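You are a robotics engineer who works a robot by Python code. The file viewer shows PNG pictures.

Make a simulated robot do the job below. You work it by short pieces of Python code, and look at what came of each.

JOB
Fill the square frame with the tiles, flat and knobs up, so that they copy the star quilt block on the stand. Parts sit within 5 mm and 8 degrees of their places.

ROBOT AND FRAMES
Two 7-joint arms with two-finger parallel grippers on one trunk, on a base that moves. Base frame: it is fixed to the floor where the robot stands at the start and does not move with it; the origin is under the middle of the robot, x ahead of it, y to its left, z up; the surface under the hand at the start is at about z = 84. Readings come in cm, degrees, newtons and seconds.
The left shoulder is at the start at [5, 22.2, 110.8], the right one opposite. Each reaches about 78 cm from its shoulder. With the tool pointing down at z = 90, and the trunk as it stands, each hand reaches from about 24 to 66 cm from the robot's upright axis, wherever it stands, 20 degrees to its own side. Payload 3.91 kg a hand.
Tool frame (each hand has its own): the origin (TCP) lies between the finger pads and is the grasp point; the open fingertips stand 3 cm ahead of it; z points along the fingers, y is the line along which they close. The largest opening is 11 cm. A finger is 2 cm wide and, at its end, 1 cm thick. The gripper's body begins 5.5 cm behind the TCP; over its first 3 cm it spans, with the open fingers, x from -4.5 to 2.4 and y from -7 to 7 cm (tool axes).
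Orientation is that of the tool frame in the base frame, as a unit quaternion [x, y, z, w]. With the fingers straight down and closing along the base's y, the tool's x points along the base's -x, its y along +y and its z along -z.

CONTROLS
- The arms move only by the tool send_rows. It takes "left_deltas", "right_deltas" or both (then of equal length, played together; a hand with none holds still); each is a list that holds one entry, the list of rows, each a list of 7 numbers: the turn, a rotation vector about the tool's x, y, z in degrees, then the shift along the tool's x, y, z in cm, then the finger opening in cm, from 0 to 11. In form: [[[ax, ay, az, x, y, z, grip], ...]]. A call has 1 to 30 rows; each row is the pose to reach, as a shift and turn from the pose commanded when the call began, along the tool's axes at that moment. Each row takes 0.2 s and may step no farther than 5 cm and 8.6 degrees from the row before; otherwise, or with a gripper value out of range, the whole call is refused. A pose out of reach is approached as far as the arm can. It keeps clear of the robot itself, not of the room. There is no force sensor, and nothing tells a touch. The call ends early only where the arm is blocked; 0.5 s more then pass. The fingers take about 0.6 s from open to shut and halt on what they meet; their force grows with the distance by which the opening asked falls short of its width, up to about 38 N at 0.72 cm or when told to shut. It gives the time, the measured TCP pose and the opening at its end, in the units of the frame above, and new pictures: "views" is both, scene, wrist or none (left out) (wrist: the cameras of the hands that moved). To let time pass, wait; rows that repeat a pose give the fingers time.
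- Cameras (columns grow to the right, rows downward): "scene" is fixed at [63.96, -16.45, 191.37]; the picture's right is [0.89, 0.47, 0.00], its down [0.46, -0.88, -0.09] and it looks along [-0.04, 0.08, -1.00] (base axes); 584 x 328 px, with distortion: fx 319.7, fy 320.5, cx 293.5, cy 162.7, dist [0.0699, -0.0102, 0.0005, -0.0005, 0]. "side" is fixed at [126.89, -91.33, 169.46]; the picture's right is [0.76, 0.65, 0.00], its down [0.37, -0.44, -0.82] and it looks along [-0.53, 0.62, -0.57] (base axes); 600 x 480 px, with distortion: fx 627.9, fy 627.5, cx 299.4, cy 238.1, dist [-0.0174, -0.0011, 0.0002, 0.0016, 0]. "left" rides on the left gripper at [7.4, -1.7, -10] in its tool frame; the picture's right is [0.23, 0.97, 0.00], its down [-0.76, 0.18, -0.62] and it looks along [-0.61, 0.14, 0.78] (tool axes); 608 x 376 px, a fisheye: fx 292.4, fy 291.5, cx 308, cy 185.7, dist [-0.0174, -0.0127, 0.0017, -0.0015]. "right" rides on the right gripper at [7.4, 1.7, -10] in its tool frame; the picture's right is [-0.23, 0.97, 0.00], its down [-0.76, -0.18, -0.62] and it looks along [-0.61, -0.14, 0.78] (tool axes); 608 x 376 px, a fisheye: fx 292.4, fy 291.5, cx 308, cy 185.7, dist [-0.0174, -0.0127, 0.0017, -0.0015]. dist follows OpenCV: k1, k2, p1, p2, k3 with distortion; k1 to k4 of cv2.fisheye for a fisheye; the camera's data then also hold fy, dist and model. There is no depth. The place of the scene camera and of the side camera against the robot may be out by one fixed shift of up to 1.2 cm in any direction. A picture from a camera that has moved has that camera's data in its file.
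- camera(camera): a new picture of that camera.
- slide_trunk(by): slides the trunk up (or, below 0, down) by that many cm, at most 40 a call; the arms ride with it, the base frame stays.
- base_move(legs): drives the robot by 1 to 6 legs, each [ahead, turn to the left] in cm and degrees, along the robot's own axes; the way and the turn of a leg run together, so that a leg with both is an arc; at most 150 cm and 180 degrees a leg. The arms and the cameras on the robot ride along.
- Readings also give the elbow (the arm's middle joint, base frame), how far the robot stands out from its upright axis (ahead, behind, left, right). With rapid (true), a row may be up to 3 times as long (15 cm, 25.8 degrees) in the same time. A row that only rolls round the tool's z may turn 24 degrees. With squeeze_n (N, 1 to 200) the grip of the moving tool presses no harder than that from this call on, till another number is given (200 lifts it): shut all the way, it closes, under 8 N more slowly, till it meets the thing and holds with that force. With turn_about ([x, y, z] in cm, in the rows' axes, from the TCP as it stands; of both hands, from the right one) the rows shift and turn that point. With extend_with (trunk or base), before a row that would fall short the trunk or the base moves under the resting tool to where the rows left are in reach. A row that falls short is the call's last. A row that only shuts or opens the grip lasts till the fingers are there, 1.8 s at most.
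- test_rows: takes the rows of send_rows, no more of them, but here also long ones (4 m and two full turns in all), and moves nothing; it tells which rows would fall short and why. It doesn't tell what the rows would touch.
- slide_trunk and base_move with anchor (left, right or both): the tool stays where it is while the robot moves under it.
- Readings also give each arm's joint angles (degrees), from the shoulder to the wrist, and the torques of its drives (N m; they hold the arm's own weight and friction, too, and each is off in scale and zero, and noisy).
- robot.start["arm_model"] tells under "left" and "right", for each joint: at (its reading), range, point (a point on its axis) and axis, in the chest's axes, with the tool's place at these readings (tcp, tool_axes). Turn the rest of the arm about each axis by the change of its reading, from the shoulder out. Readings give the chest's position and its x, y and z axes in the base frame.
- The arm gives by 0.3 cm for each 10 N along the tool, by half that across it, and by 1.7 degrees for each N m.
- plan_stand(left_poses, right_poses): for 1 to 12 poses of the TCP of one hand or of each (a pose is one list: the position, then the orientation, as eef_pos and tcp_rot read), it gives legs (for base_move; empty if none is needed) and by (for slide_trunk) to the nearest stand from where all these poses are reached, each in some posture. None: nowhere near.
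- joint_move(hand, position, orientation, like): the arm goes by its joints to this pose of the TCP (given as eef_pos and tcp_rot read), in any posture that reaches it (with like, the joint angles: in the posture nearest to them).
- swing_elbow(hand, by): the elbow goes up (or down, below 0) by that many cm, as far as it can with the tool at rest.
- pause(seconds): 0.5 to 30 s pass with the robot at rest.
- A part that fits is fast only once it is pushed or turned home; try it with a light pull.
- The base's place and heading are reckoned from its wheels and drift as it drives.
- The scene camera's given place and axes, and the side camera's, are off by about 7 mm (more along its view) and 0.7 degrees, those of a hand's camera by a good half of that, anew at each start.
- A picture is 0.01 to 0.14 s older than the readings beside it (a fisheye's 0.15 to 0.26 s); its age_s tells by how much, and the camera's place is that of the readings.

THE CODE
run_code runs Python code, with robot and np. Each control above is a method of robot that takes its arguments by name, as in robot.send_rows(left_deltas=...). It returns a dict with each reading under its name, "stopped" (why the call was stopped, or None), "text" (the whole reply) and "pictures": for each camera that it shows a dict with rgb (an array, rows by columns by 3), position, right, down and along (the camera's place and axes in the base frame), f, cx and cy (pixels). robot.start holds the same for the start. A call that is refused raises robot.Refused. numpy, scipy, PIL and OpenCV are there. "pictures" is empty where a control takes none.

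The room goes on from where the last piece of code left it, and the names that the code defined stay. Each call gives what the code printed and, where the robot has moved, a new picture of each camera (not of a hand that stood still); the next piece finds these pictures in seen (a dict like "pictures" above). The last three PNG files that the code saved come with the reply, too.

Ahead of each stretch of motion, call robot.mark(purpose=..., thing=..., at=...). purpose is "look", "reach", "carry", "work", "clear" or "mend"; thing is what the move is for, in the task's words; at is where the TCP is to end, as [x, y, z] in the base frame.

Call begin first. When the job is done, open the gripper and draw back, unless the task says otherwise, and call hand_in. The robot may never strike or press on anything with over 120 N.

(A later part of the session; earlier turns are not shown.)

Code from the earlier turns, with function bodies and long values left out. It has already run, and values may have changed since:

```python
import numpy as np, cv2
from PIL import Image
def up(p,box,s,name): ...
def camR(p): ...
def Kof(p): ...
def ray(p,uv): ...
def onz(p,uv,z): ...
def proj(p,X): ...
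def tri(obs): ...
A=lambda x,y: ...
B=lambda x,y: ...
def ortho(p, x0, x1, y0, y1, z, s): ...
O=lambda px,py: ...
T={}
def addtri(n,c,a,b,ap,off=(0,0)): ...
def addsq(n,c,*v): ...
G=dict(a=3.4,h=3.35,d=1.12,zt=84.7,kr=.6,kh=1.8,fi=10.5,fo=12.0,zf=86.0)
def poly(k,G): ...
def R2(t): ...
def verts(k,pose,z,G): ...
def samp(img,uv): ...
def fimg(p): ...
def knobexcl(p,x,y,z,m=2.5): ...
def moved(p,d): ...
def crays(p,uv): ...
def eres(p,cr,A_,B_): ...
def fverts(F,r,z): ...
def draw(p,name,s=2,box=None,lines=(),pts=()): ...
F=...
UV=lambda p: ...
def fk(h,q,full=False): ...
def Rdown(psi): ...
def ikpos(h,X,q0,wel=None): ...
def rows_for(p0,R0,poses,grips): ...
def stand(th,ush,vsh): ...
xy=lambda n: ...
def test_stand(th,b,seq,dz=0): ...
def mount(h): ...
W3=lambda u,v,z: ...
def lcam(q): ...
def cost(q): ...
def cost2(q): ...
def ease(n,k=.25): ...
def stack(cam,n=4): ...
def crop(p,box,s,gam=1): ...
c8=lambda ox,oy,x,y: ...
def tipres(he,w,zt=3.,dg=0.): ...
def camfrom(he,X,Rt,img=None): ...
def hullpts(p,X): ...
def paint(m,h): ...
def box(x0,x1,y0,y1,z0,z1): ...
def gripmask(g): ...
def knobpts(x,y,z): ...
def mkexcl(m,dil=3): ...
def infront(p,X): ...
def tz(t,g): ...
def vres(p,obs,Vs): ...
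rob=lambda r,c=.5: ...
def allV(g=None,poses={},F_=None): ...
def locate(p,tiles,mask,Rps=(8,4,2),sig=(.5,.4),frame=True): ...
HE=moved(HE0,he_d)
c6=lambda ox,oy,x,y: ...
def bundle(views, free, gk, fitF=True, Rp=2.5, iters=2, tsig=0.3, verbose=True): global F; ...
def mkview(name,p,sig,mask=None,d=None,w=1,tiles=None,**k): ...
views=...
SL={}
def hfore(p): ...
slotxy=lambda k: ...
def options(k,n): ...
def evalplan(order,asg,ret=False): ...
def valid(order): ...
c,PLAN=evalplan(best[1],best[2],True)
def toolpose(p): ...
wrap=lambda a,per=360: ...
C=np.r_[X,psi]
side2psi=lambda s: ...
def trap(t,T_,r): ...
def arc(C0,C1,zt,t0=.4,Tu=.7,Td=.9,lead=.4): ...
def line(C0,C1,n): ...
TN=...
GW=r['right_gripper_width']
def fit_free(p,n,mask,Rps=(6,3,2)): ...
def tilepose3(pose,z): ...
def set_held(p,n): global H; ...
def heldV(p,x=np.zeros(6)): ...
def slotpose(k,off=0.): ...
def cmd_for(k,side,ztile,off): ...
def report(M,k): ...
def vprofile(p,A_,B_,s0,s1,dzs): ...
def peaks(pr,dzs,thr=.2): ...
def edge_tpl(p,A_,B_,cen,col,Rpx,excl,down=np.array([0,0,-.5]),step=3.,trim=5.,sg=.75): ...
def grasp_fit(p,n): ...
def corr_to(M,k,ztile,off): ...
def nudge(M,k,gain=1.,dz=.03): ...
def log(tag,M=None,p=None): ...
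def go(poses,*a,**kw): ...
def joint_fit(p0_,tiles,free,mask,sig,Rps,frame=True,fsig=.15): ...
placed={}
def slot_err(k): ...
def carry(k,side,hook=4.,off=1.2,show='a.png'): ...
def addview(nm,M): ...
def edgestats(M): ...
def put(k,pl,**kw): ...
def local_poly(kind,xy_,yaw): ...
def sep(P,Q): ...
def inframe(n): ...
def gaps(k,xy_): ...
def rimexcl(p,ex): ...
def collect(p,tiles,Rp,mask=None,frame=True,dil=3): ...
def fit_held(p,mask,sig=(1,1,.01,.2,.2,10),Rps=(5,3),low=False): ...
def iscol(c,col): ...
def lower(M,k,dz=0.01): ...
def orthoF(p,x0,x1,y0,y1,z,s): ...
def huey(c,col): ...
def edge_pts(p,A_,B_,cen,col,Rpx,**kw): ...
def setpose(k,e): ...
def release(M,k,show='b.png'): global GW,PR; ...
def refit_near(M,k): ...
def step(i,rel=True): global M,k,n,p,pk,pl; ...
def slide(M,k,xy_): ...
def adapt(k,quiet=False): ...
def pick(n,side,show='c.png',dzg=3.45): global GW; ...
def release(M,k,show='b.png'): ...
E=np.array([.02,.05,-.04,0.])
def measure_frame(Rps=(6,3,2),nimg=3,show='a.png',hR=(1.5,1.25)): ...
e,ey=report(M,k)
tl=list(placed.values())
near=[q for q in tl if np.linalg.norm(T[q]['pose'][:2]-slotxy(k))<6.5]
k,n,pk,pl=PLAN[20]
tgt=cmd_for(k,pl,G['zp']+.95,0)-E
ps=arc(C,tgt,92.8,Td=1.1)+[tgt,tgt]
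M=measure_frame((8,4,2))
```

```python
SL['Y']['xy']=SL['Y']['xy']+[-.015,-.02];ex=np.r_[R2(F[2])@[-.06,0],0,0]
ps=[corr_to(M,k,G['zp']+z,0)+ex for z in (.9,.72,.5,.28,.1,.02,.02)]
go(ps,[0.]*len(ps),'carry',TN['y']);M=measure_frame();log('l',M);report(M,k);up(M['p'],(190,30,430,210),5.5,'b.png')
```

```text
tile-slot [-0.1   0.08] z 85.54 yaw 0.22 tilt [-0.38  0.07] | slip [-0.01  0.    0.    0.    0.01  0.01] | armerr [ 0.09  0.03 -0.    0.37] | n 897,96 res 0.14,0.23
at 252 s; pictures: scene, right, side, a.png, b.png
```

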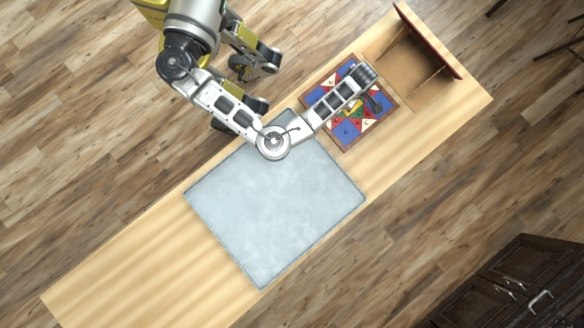

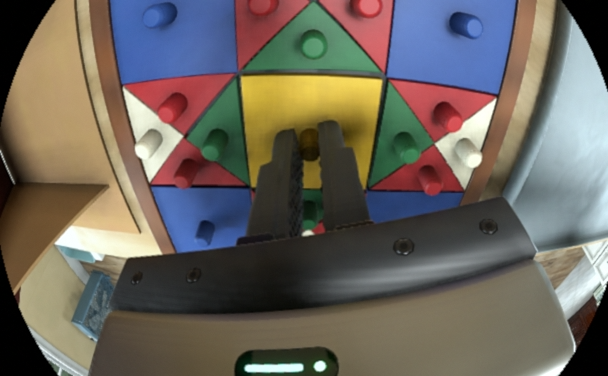

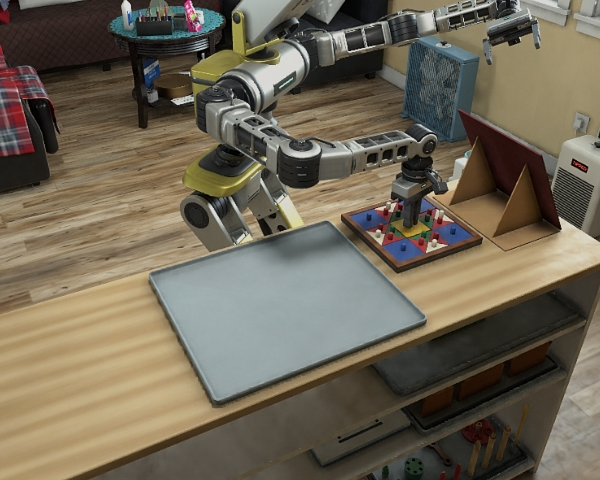

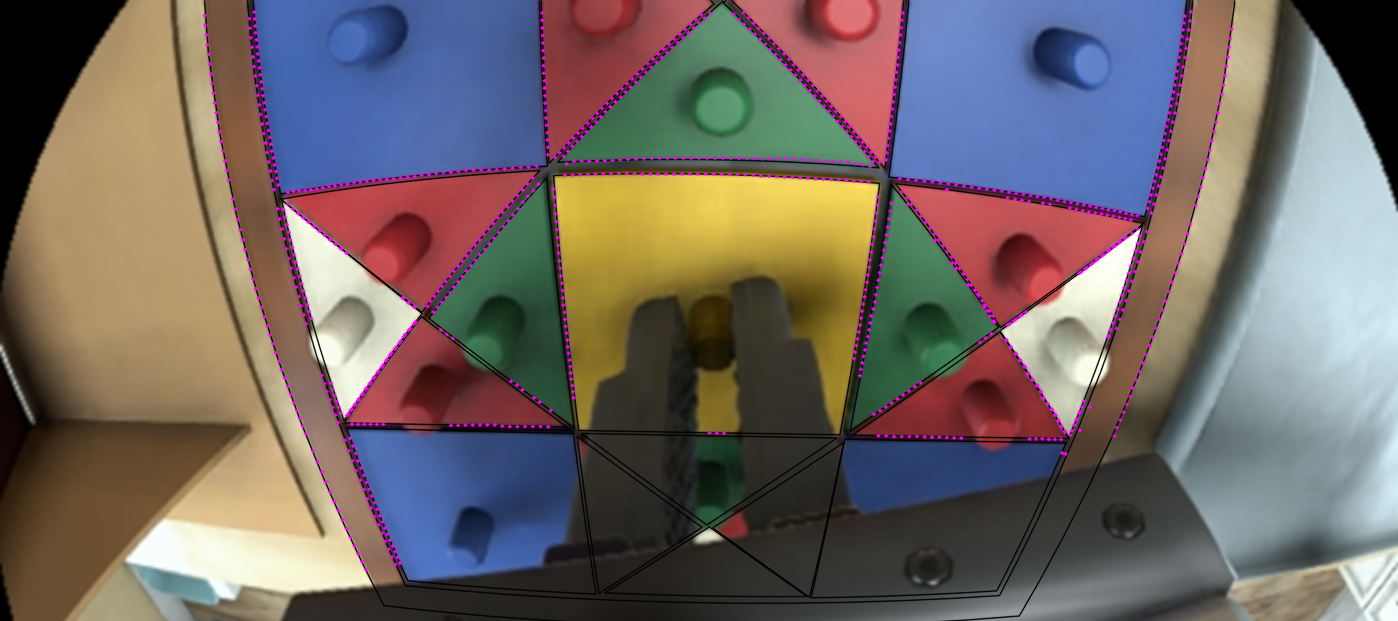

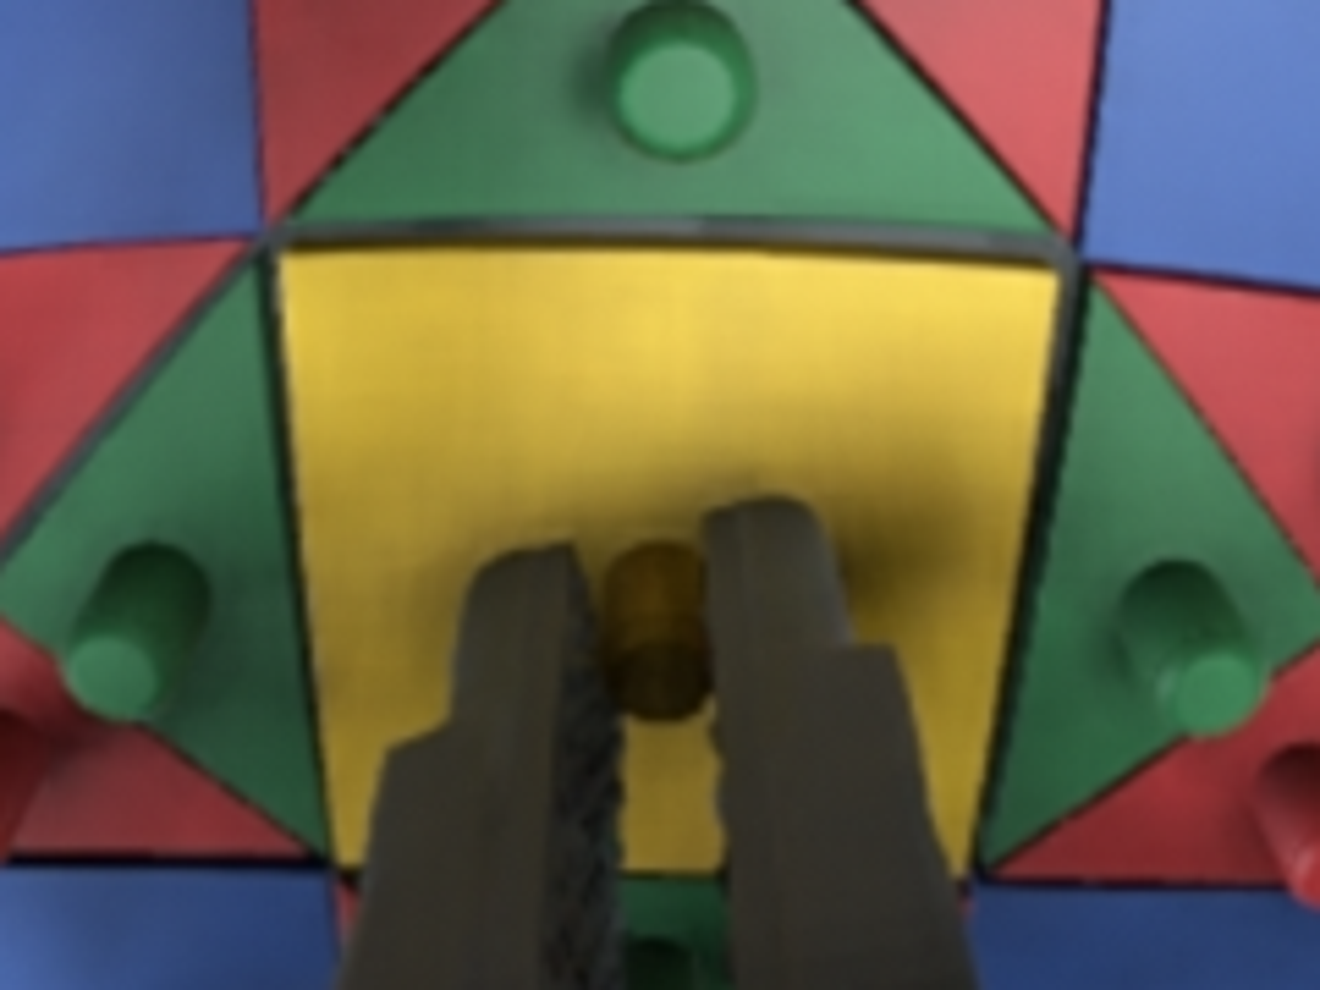

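```python
T['y']['pose']=np.r_[M['t'][:2],np.radians(M['yaw'])];T['y']['in']=True;placed['Y']='y'
c0=C.copy();end=np.r_[W3(60,14,103),C[3]]
ps=[c0]+[c0+[0,0,z,0] for z in (.6,1.9)]
top=c0+[0,0,1.9,0];nn=10;hh=np.r_[0,ease(nn-1,.3)];zz=np.sin(np.linspace(0,np.pi/2,nn+1)[1:])
ps+=[np.r_[top[:2]+(end[:2]-top[:2])*a,top[2]+(end[2]-top[2])*b_,C[3]] for a,b_ in zip(hh,zz)]
gr=[2.,2.,2.,2.]+list(np.linspace(3,11,nn-1))
r=go(ps,[float(g) for g in gr],'clear',TN['y']);print(r['text'])
sdi,_=stack('side',10);sci,_=stack('scene',10);ri,_=stack('right',4)
ps_=dict(moved(views[3]['p'],views[3]['d']));ps_['rgb']=sdi['rgb'];ps_['fl']=sdi['fl']
pc_=dict(moved(views[2]['p'],views[2]['d']));pc_['rgb']=sci['rgb'];pc_['fl']=sci['fl']
up(sdi,(335,185,490,278),8.5,'a.png')
Image.fromarray(np.hstack([orthoF(q,-13,13,-13,13,G['zp'],25) for q in (pc_,ps_)])).save('b.png')
print('frame shift vs start',F[:2]-[66.53,19.22],np.degrees(F[2]))
for q in placed:
    n_=placed[q];loc=R2(-F[2])@(T[n_]['pose'][:2]-F[:2])
    if q[0]=='B': nom=np.sign(SL[q]['nom'])*7
    elif q=='Y': nom=np.zeros(2)
    else:
        ph=int(q[1:].rstrip('+-'));c_=R2(np.radians(ph))@[7,0];nom=c_-R2(np.radians(SL[q]['yaw']))@[3.45-G['d'],0]
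    print(q,n_,'off mm',round(float(np.linalg.norm(loc-nom))*10,1),'deg',round(float(slot_err(q)[2]),1))
draw(ps_,'c.png',8.5,(335,185,490,278),list(allV().values()))
```

```text
clock: 255.0
left_eef_pos: [64.12, 64.72, 116.96]
left_tcp_rot: [0.604, -0.555, 0.554, 0.142]
left_gripper_width: 11.01
left_joint angles: [99.0, 42.7, -68.1, 28.1, -42.1, 94.5, -99.8]
left_joint torques: [19.33, -1.78, 1.14, 3.11, 0.97, -0.21, -0.09]
left_elbow: [31.55, 64.01, 115.23]
right_eef_pos: [60.44, -9.68, 102.86]
right_tcp_rot: [0.998, -0.061, 0.002, -0.003]
right_gripper_width: 11.01
right_joint angles: [98.6, 75.8, -78.0, 107.5, -81.5, 108.2, 54.1]
right_joint torques: [5.16, -4.41, 3.39, 0.05, -0.3, -0.02, 0.06]
right_elbow: [40.27, -28.06, 112.25]
right joints allow a turn about the tool's z of: [110.0, -220.0]
trunk travel left (down, up): [-34.8, 13.5]
robot x, y, heading: [14.74, 17.32, 14.0]
stands out: [66.4, 29.3, 56.0, 56.9]
chest position: [14.55, 17.3, 110.53]
chest axes: [[0.9705, 0.2412, 0.0], [-0.2412, 0.9705, 0.0], [0.0, 0.0, 1.0]]
frame shift vs start [ 0.03 -0.06] -21.338288495941523
B3 bA off mm 0.9 deg 0.0
B1 bD off mm 0.6 deg 0.0
B0 bB off mm 0.9 deg 0.2
B2 bC off mm 0.9 deg -0.1
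W0 wD off mm 0.3 deg -0.0
W90 wB off mm 0.8 deg 0.1
R90+ rD off mm 1.7 deg 0.2
W180 wA off mm 0.7 deg -0.2
W270 wC off mm 1.0 deg 0.0
R270+ rG off mm 1.6 deg -0.3
R180+ rE off mm 1.6 deg -0.4
R270- rH off mm 1.6 deg 0.2
R0- rC off mm 1.3 deg -0.1
R180- rB off mm 1.2 deg 0.0
G270 gD off mm 1.4 deg 0.1
G180 gA off mm 0.5 deg 0.2
R0+ rA off mm 1.5 deg 0.2
R90- rF off mm 1.6 deg 0.6
G90 gC off mm 0.9 deg 0.7
G0 gB off mm 1.6 deg 0.7
Y y off mm 0.6 deg 0.2
at 255 s; pictures: scene, right, side, a.png, b.png, c.png
```

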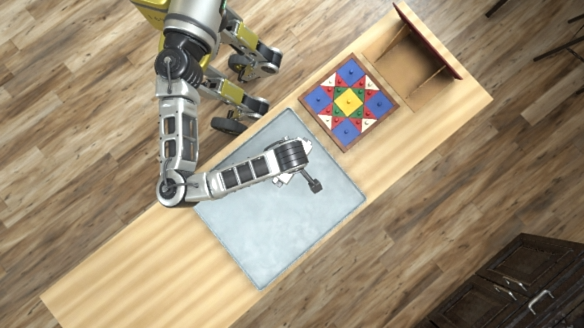

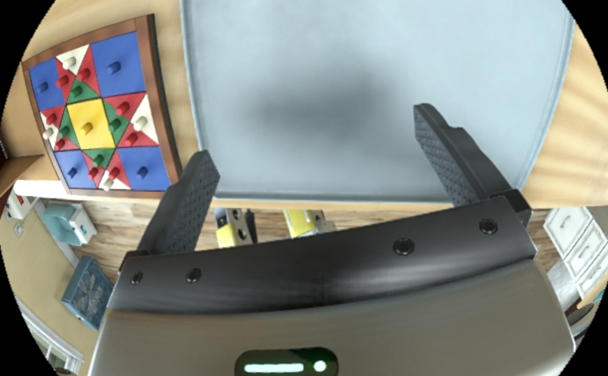

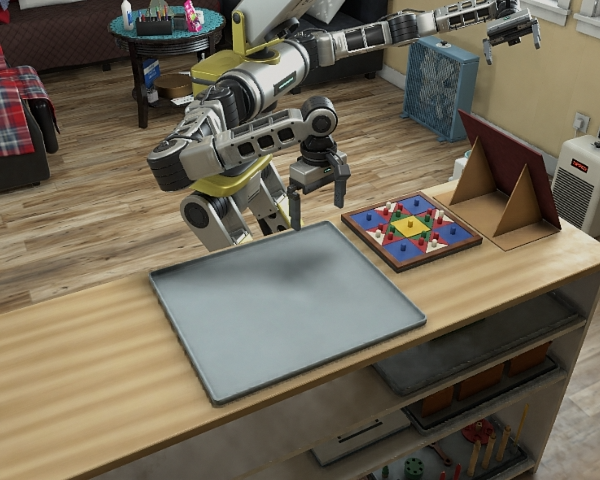

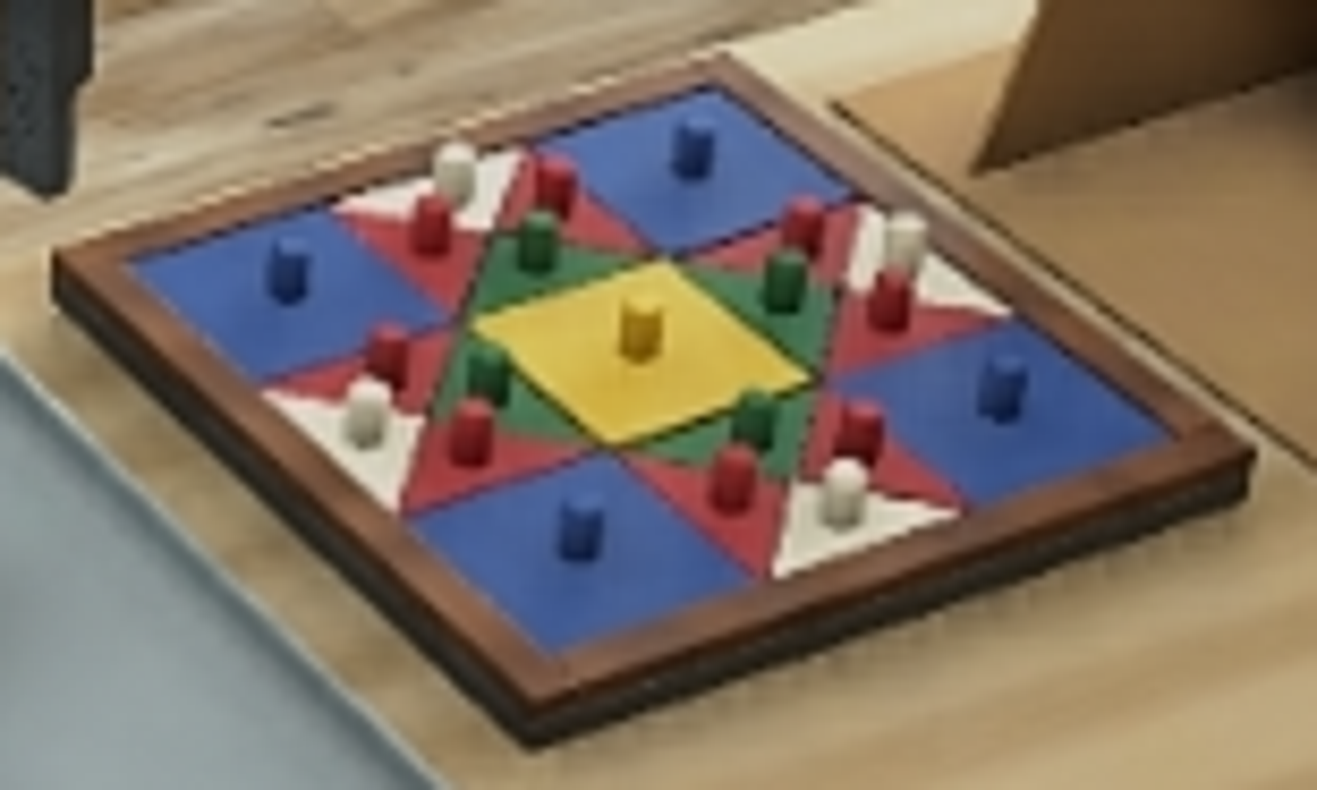

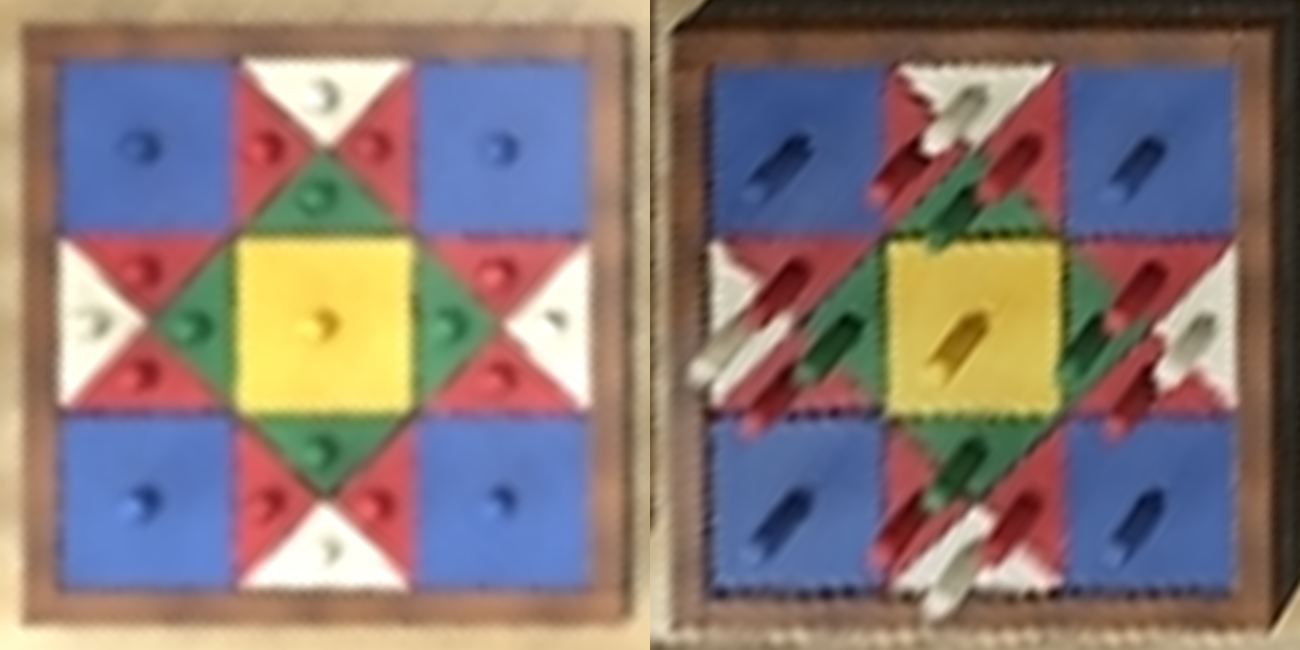

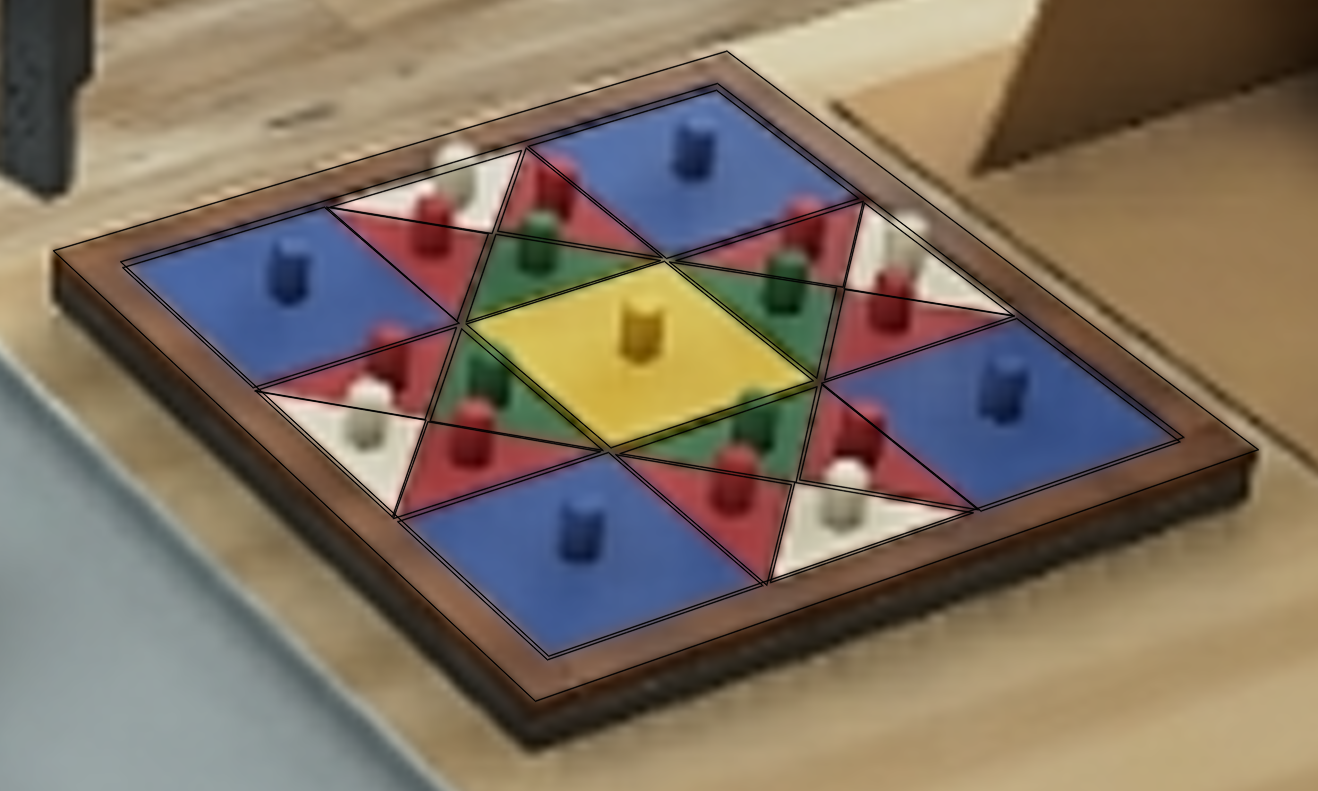

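```python
GW=11.0
p,d,obs,res=joint_fit(camfrom(HE,C[:3]+E[:3],Rdown(C[3]),ri),list(placed.values()),[],gripmask(11),np.array([.4,.4,.3,.2,.2,.4]),(8,4,2))
Vs=allV();print(np.median(abs(res)),{q:round(float(np.median(abs(vres(p,[o for o in obs if o[0]==n_],Vs)))),2) for q,n_ in placed.items() if any(o[0]==n_ for o in obs)})
up(ri,(10,5,200,205),5.5,'a.png');draw(p,'b.png',5.5,(10,5,200,205),list(Vs.values()))
```

```text
0.16121959986045464 {'B3': 0.04, 'B1': 0.14, 'B0': 0.09, 'B2': 0.54, 'W0': 0.12, 'W90': 0.19, 'R90+': 0.32, 'W180': 0.16, 'W270': 0.26, 'R270+': 0.3, 'R180+': 0.08, 'R270-': 0.15, 'R0-': 0.32, 'R180-': 0.23, 'G270': 1.5, 'G180': 0.3, 'R0+': 0.06, 'R90-': 0.39, 'G90': 0.32, 'G0': 0.08, 'Y': 0.12}
at 255 s; pictures: a.png, b.png
```

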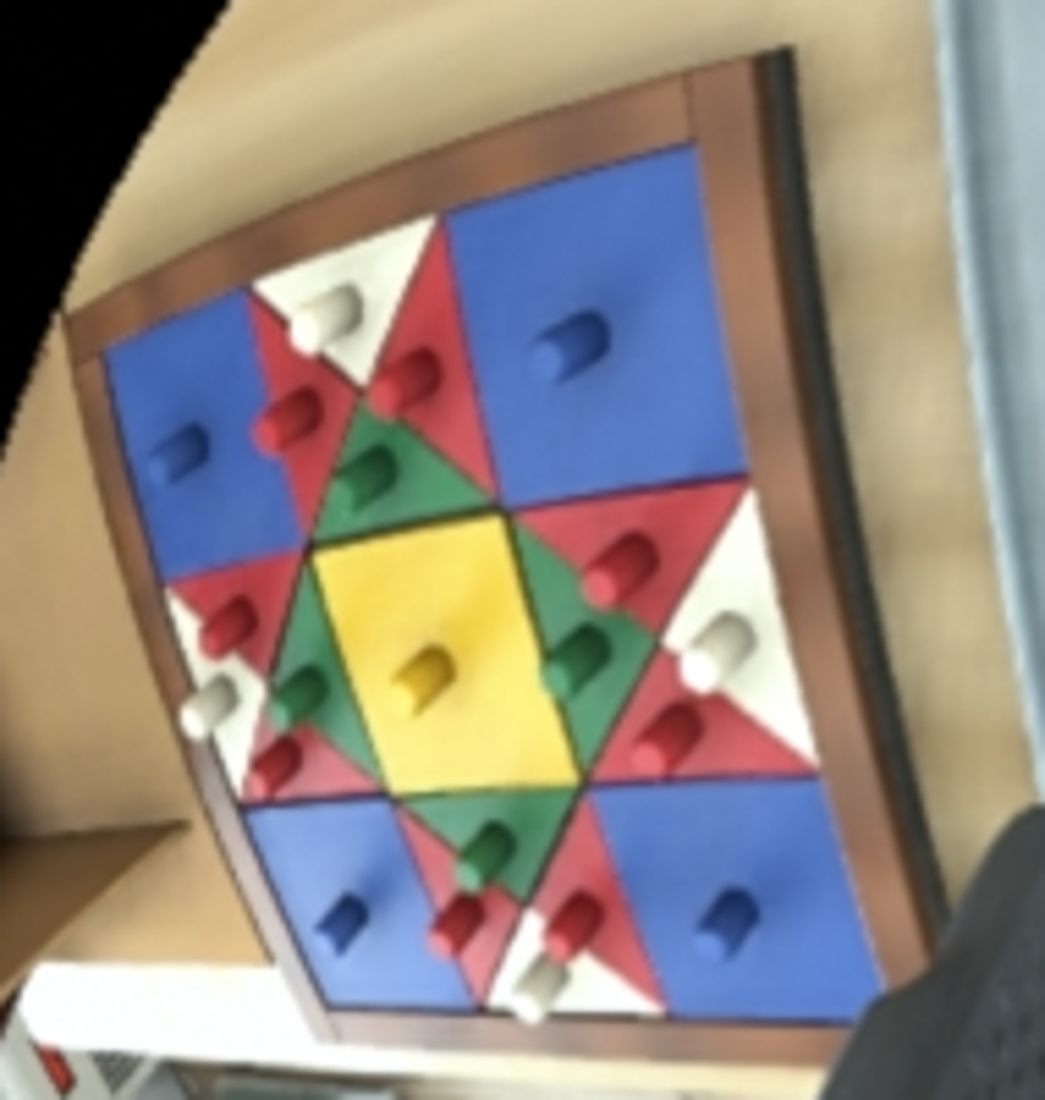

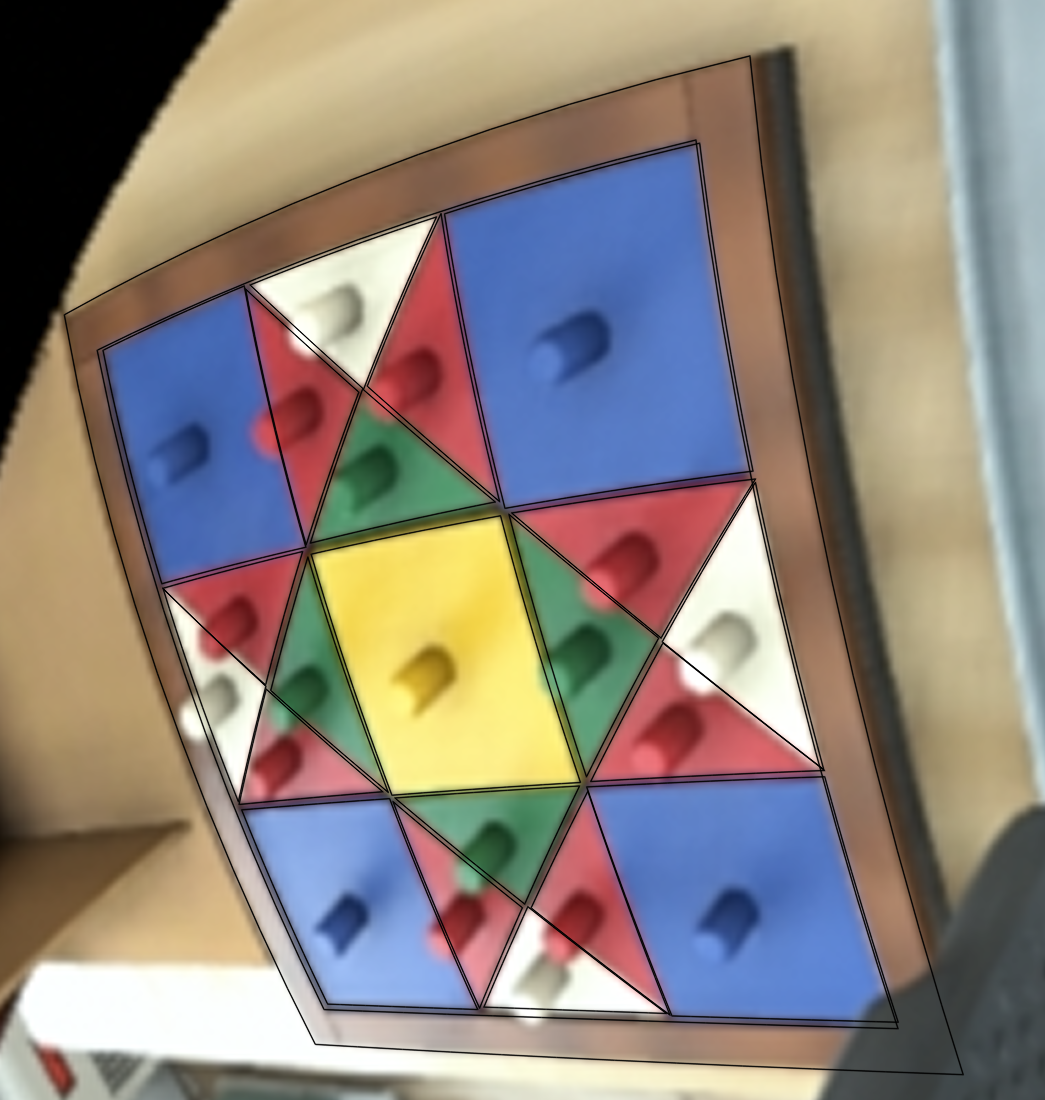

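Request:
hand_in()

```text
Handed in.
```

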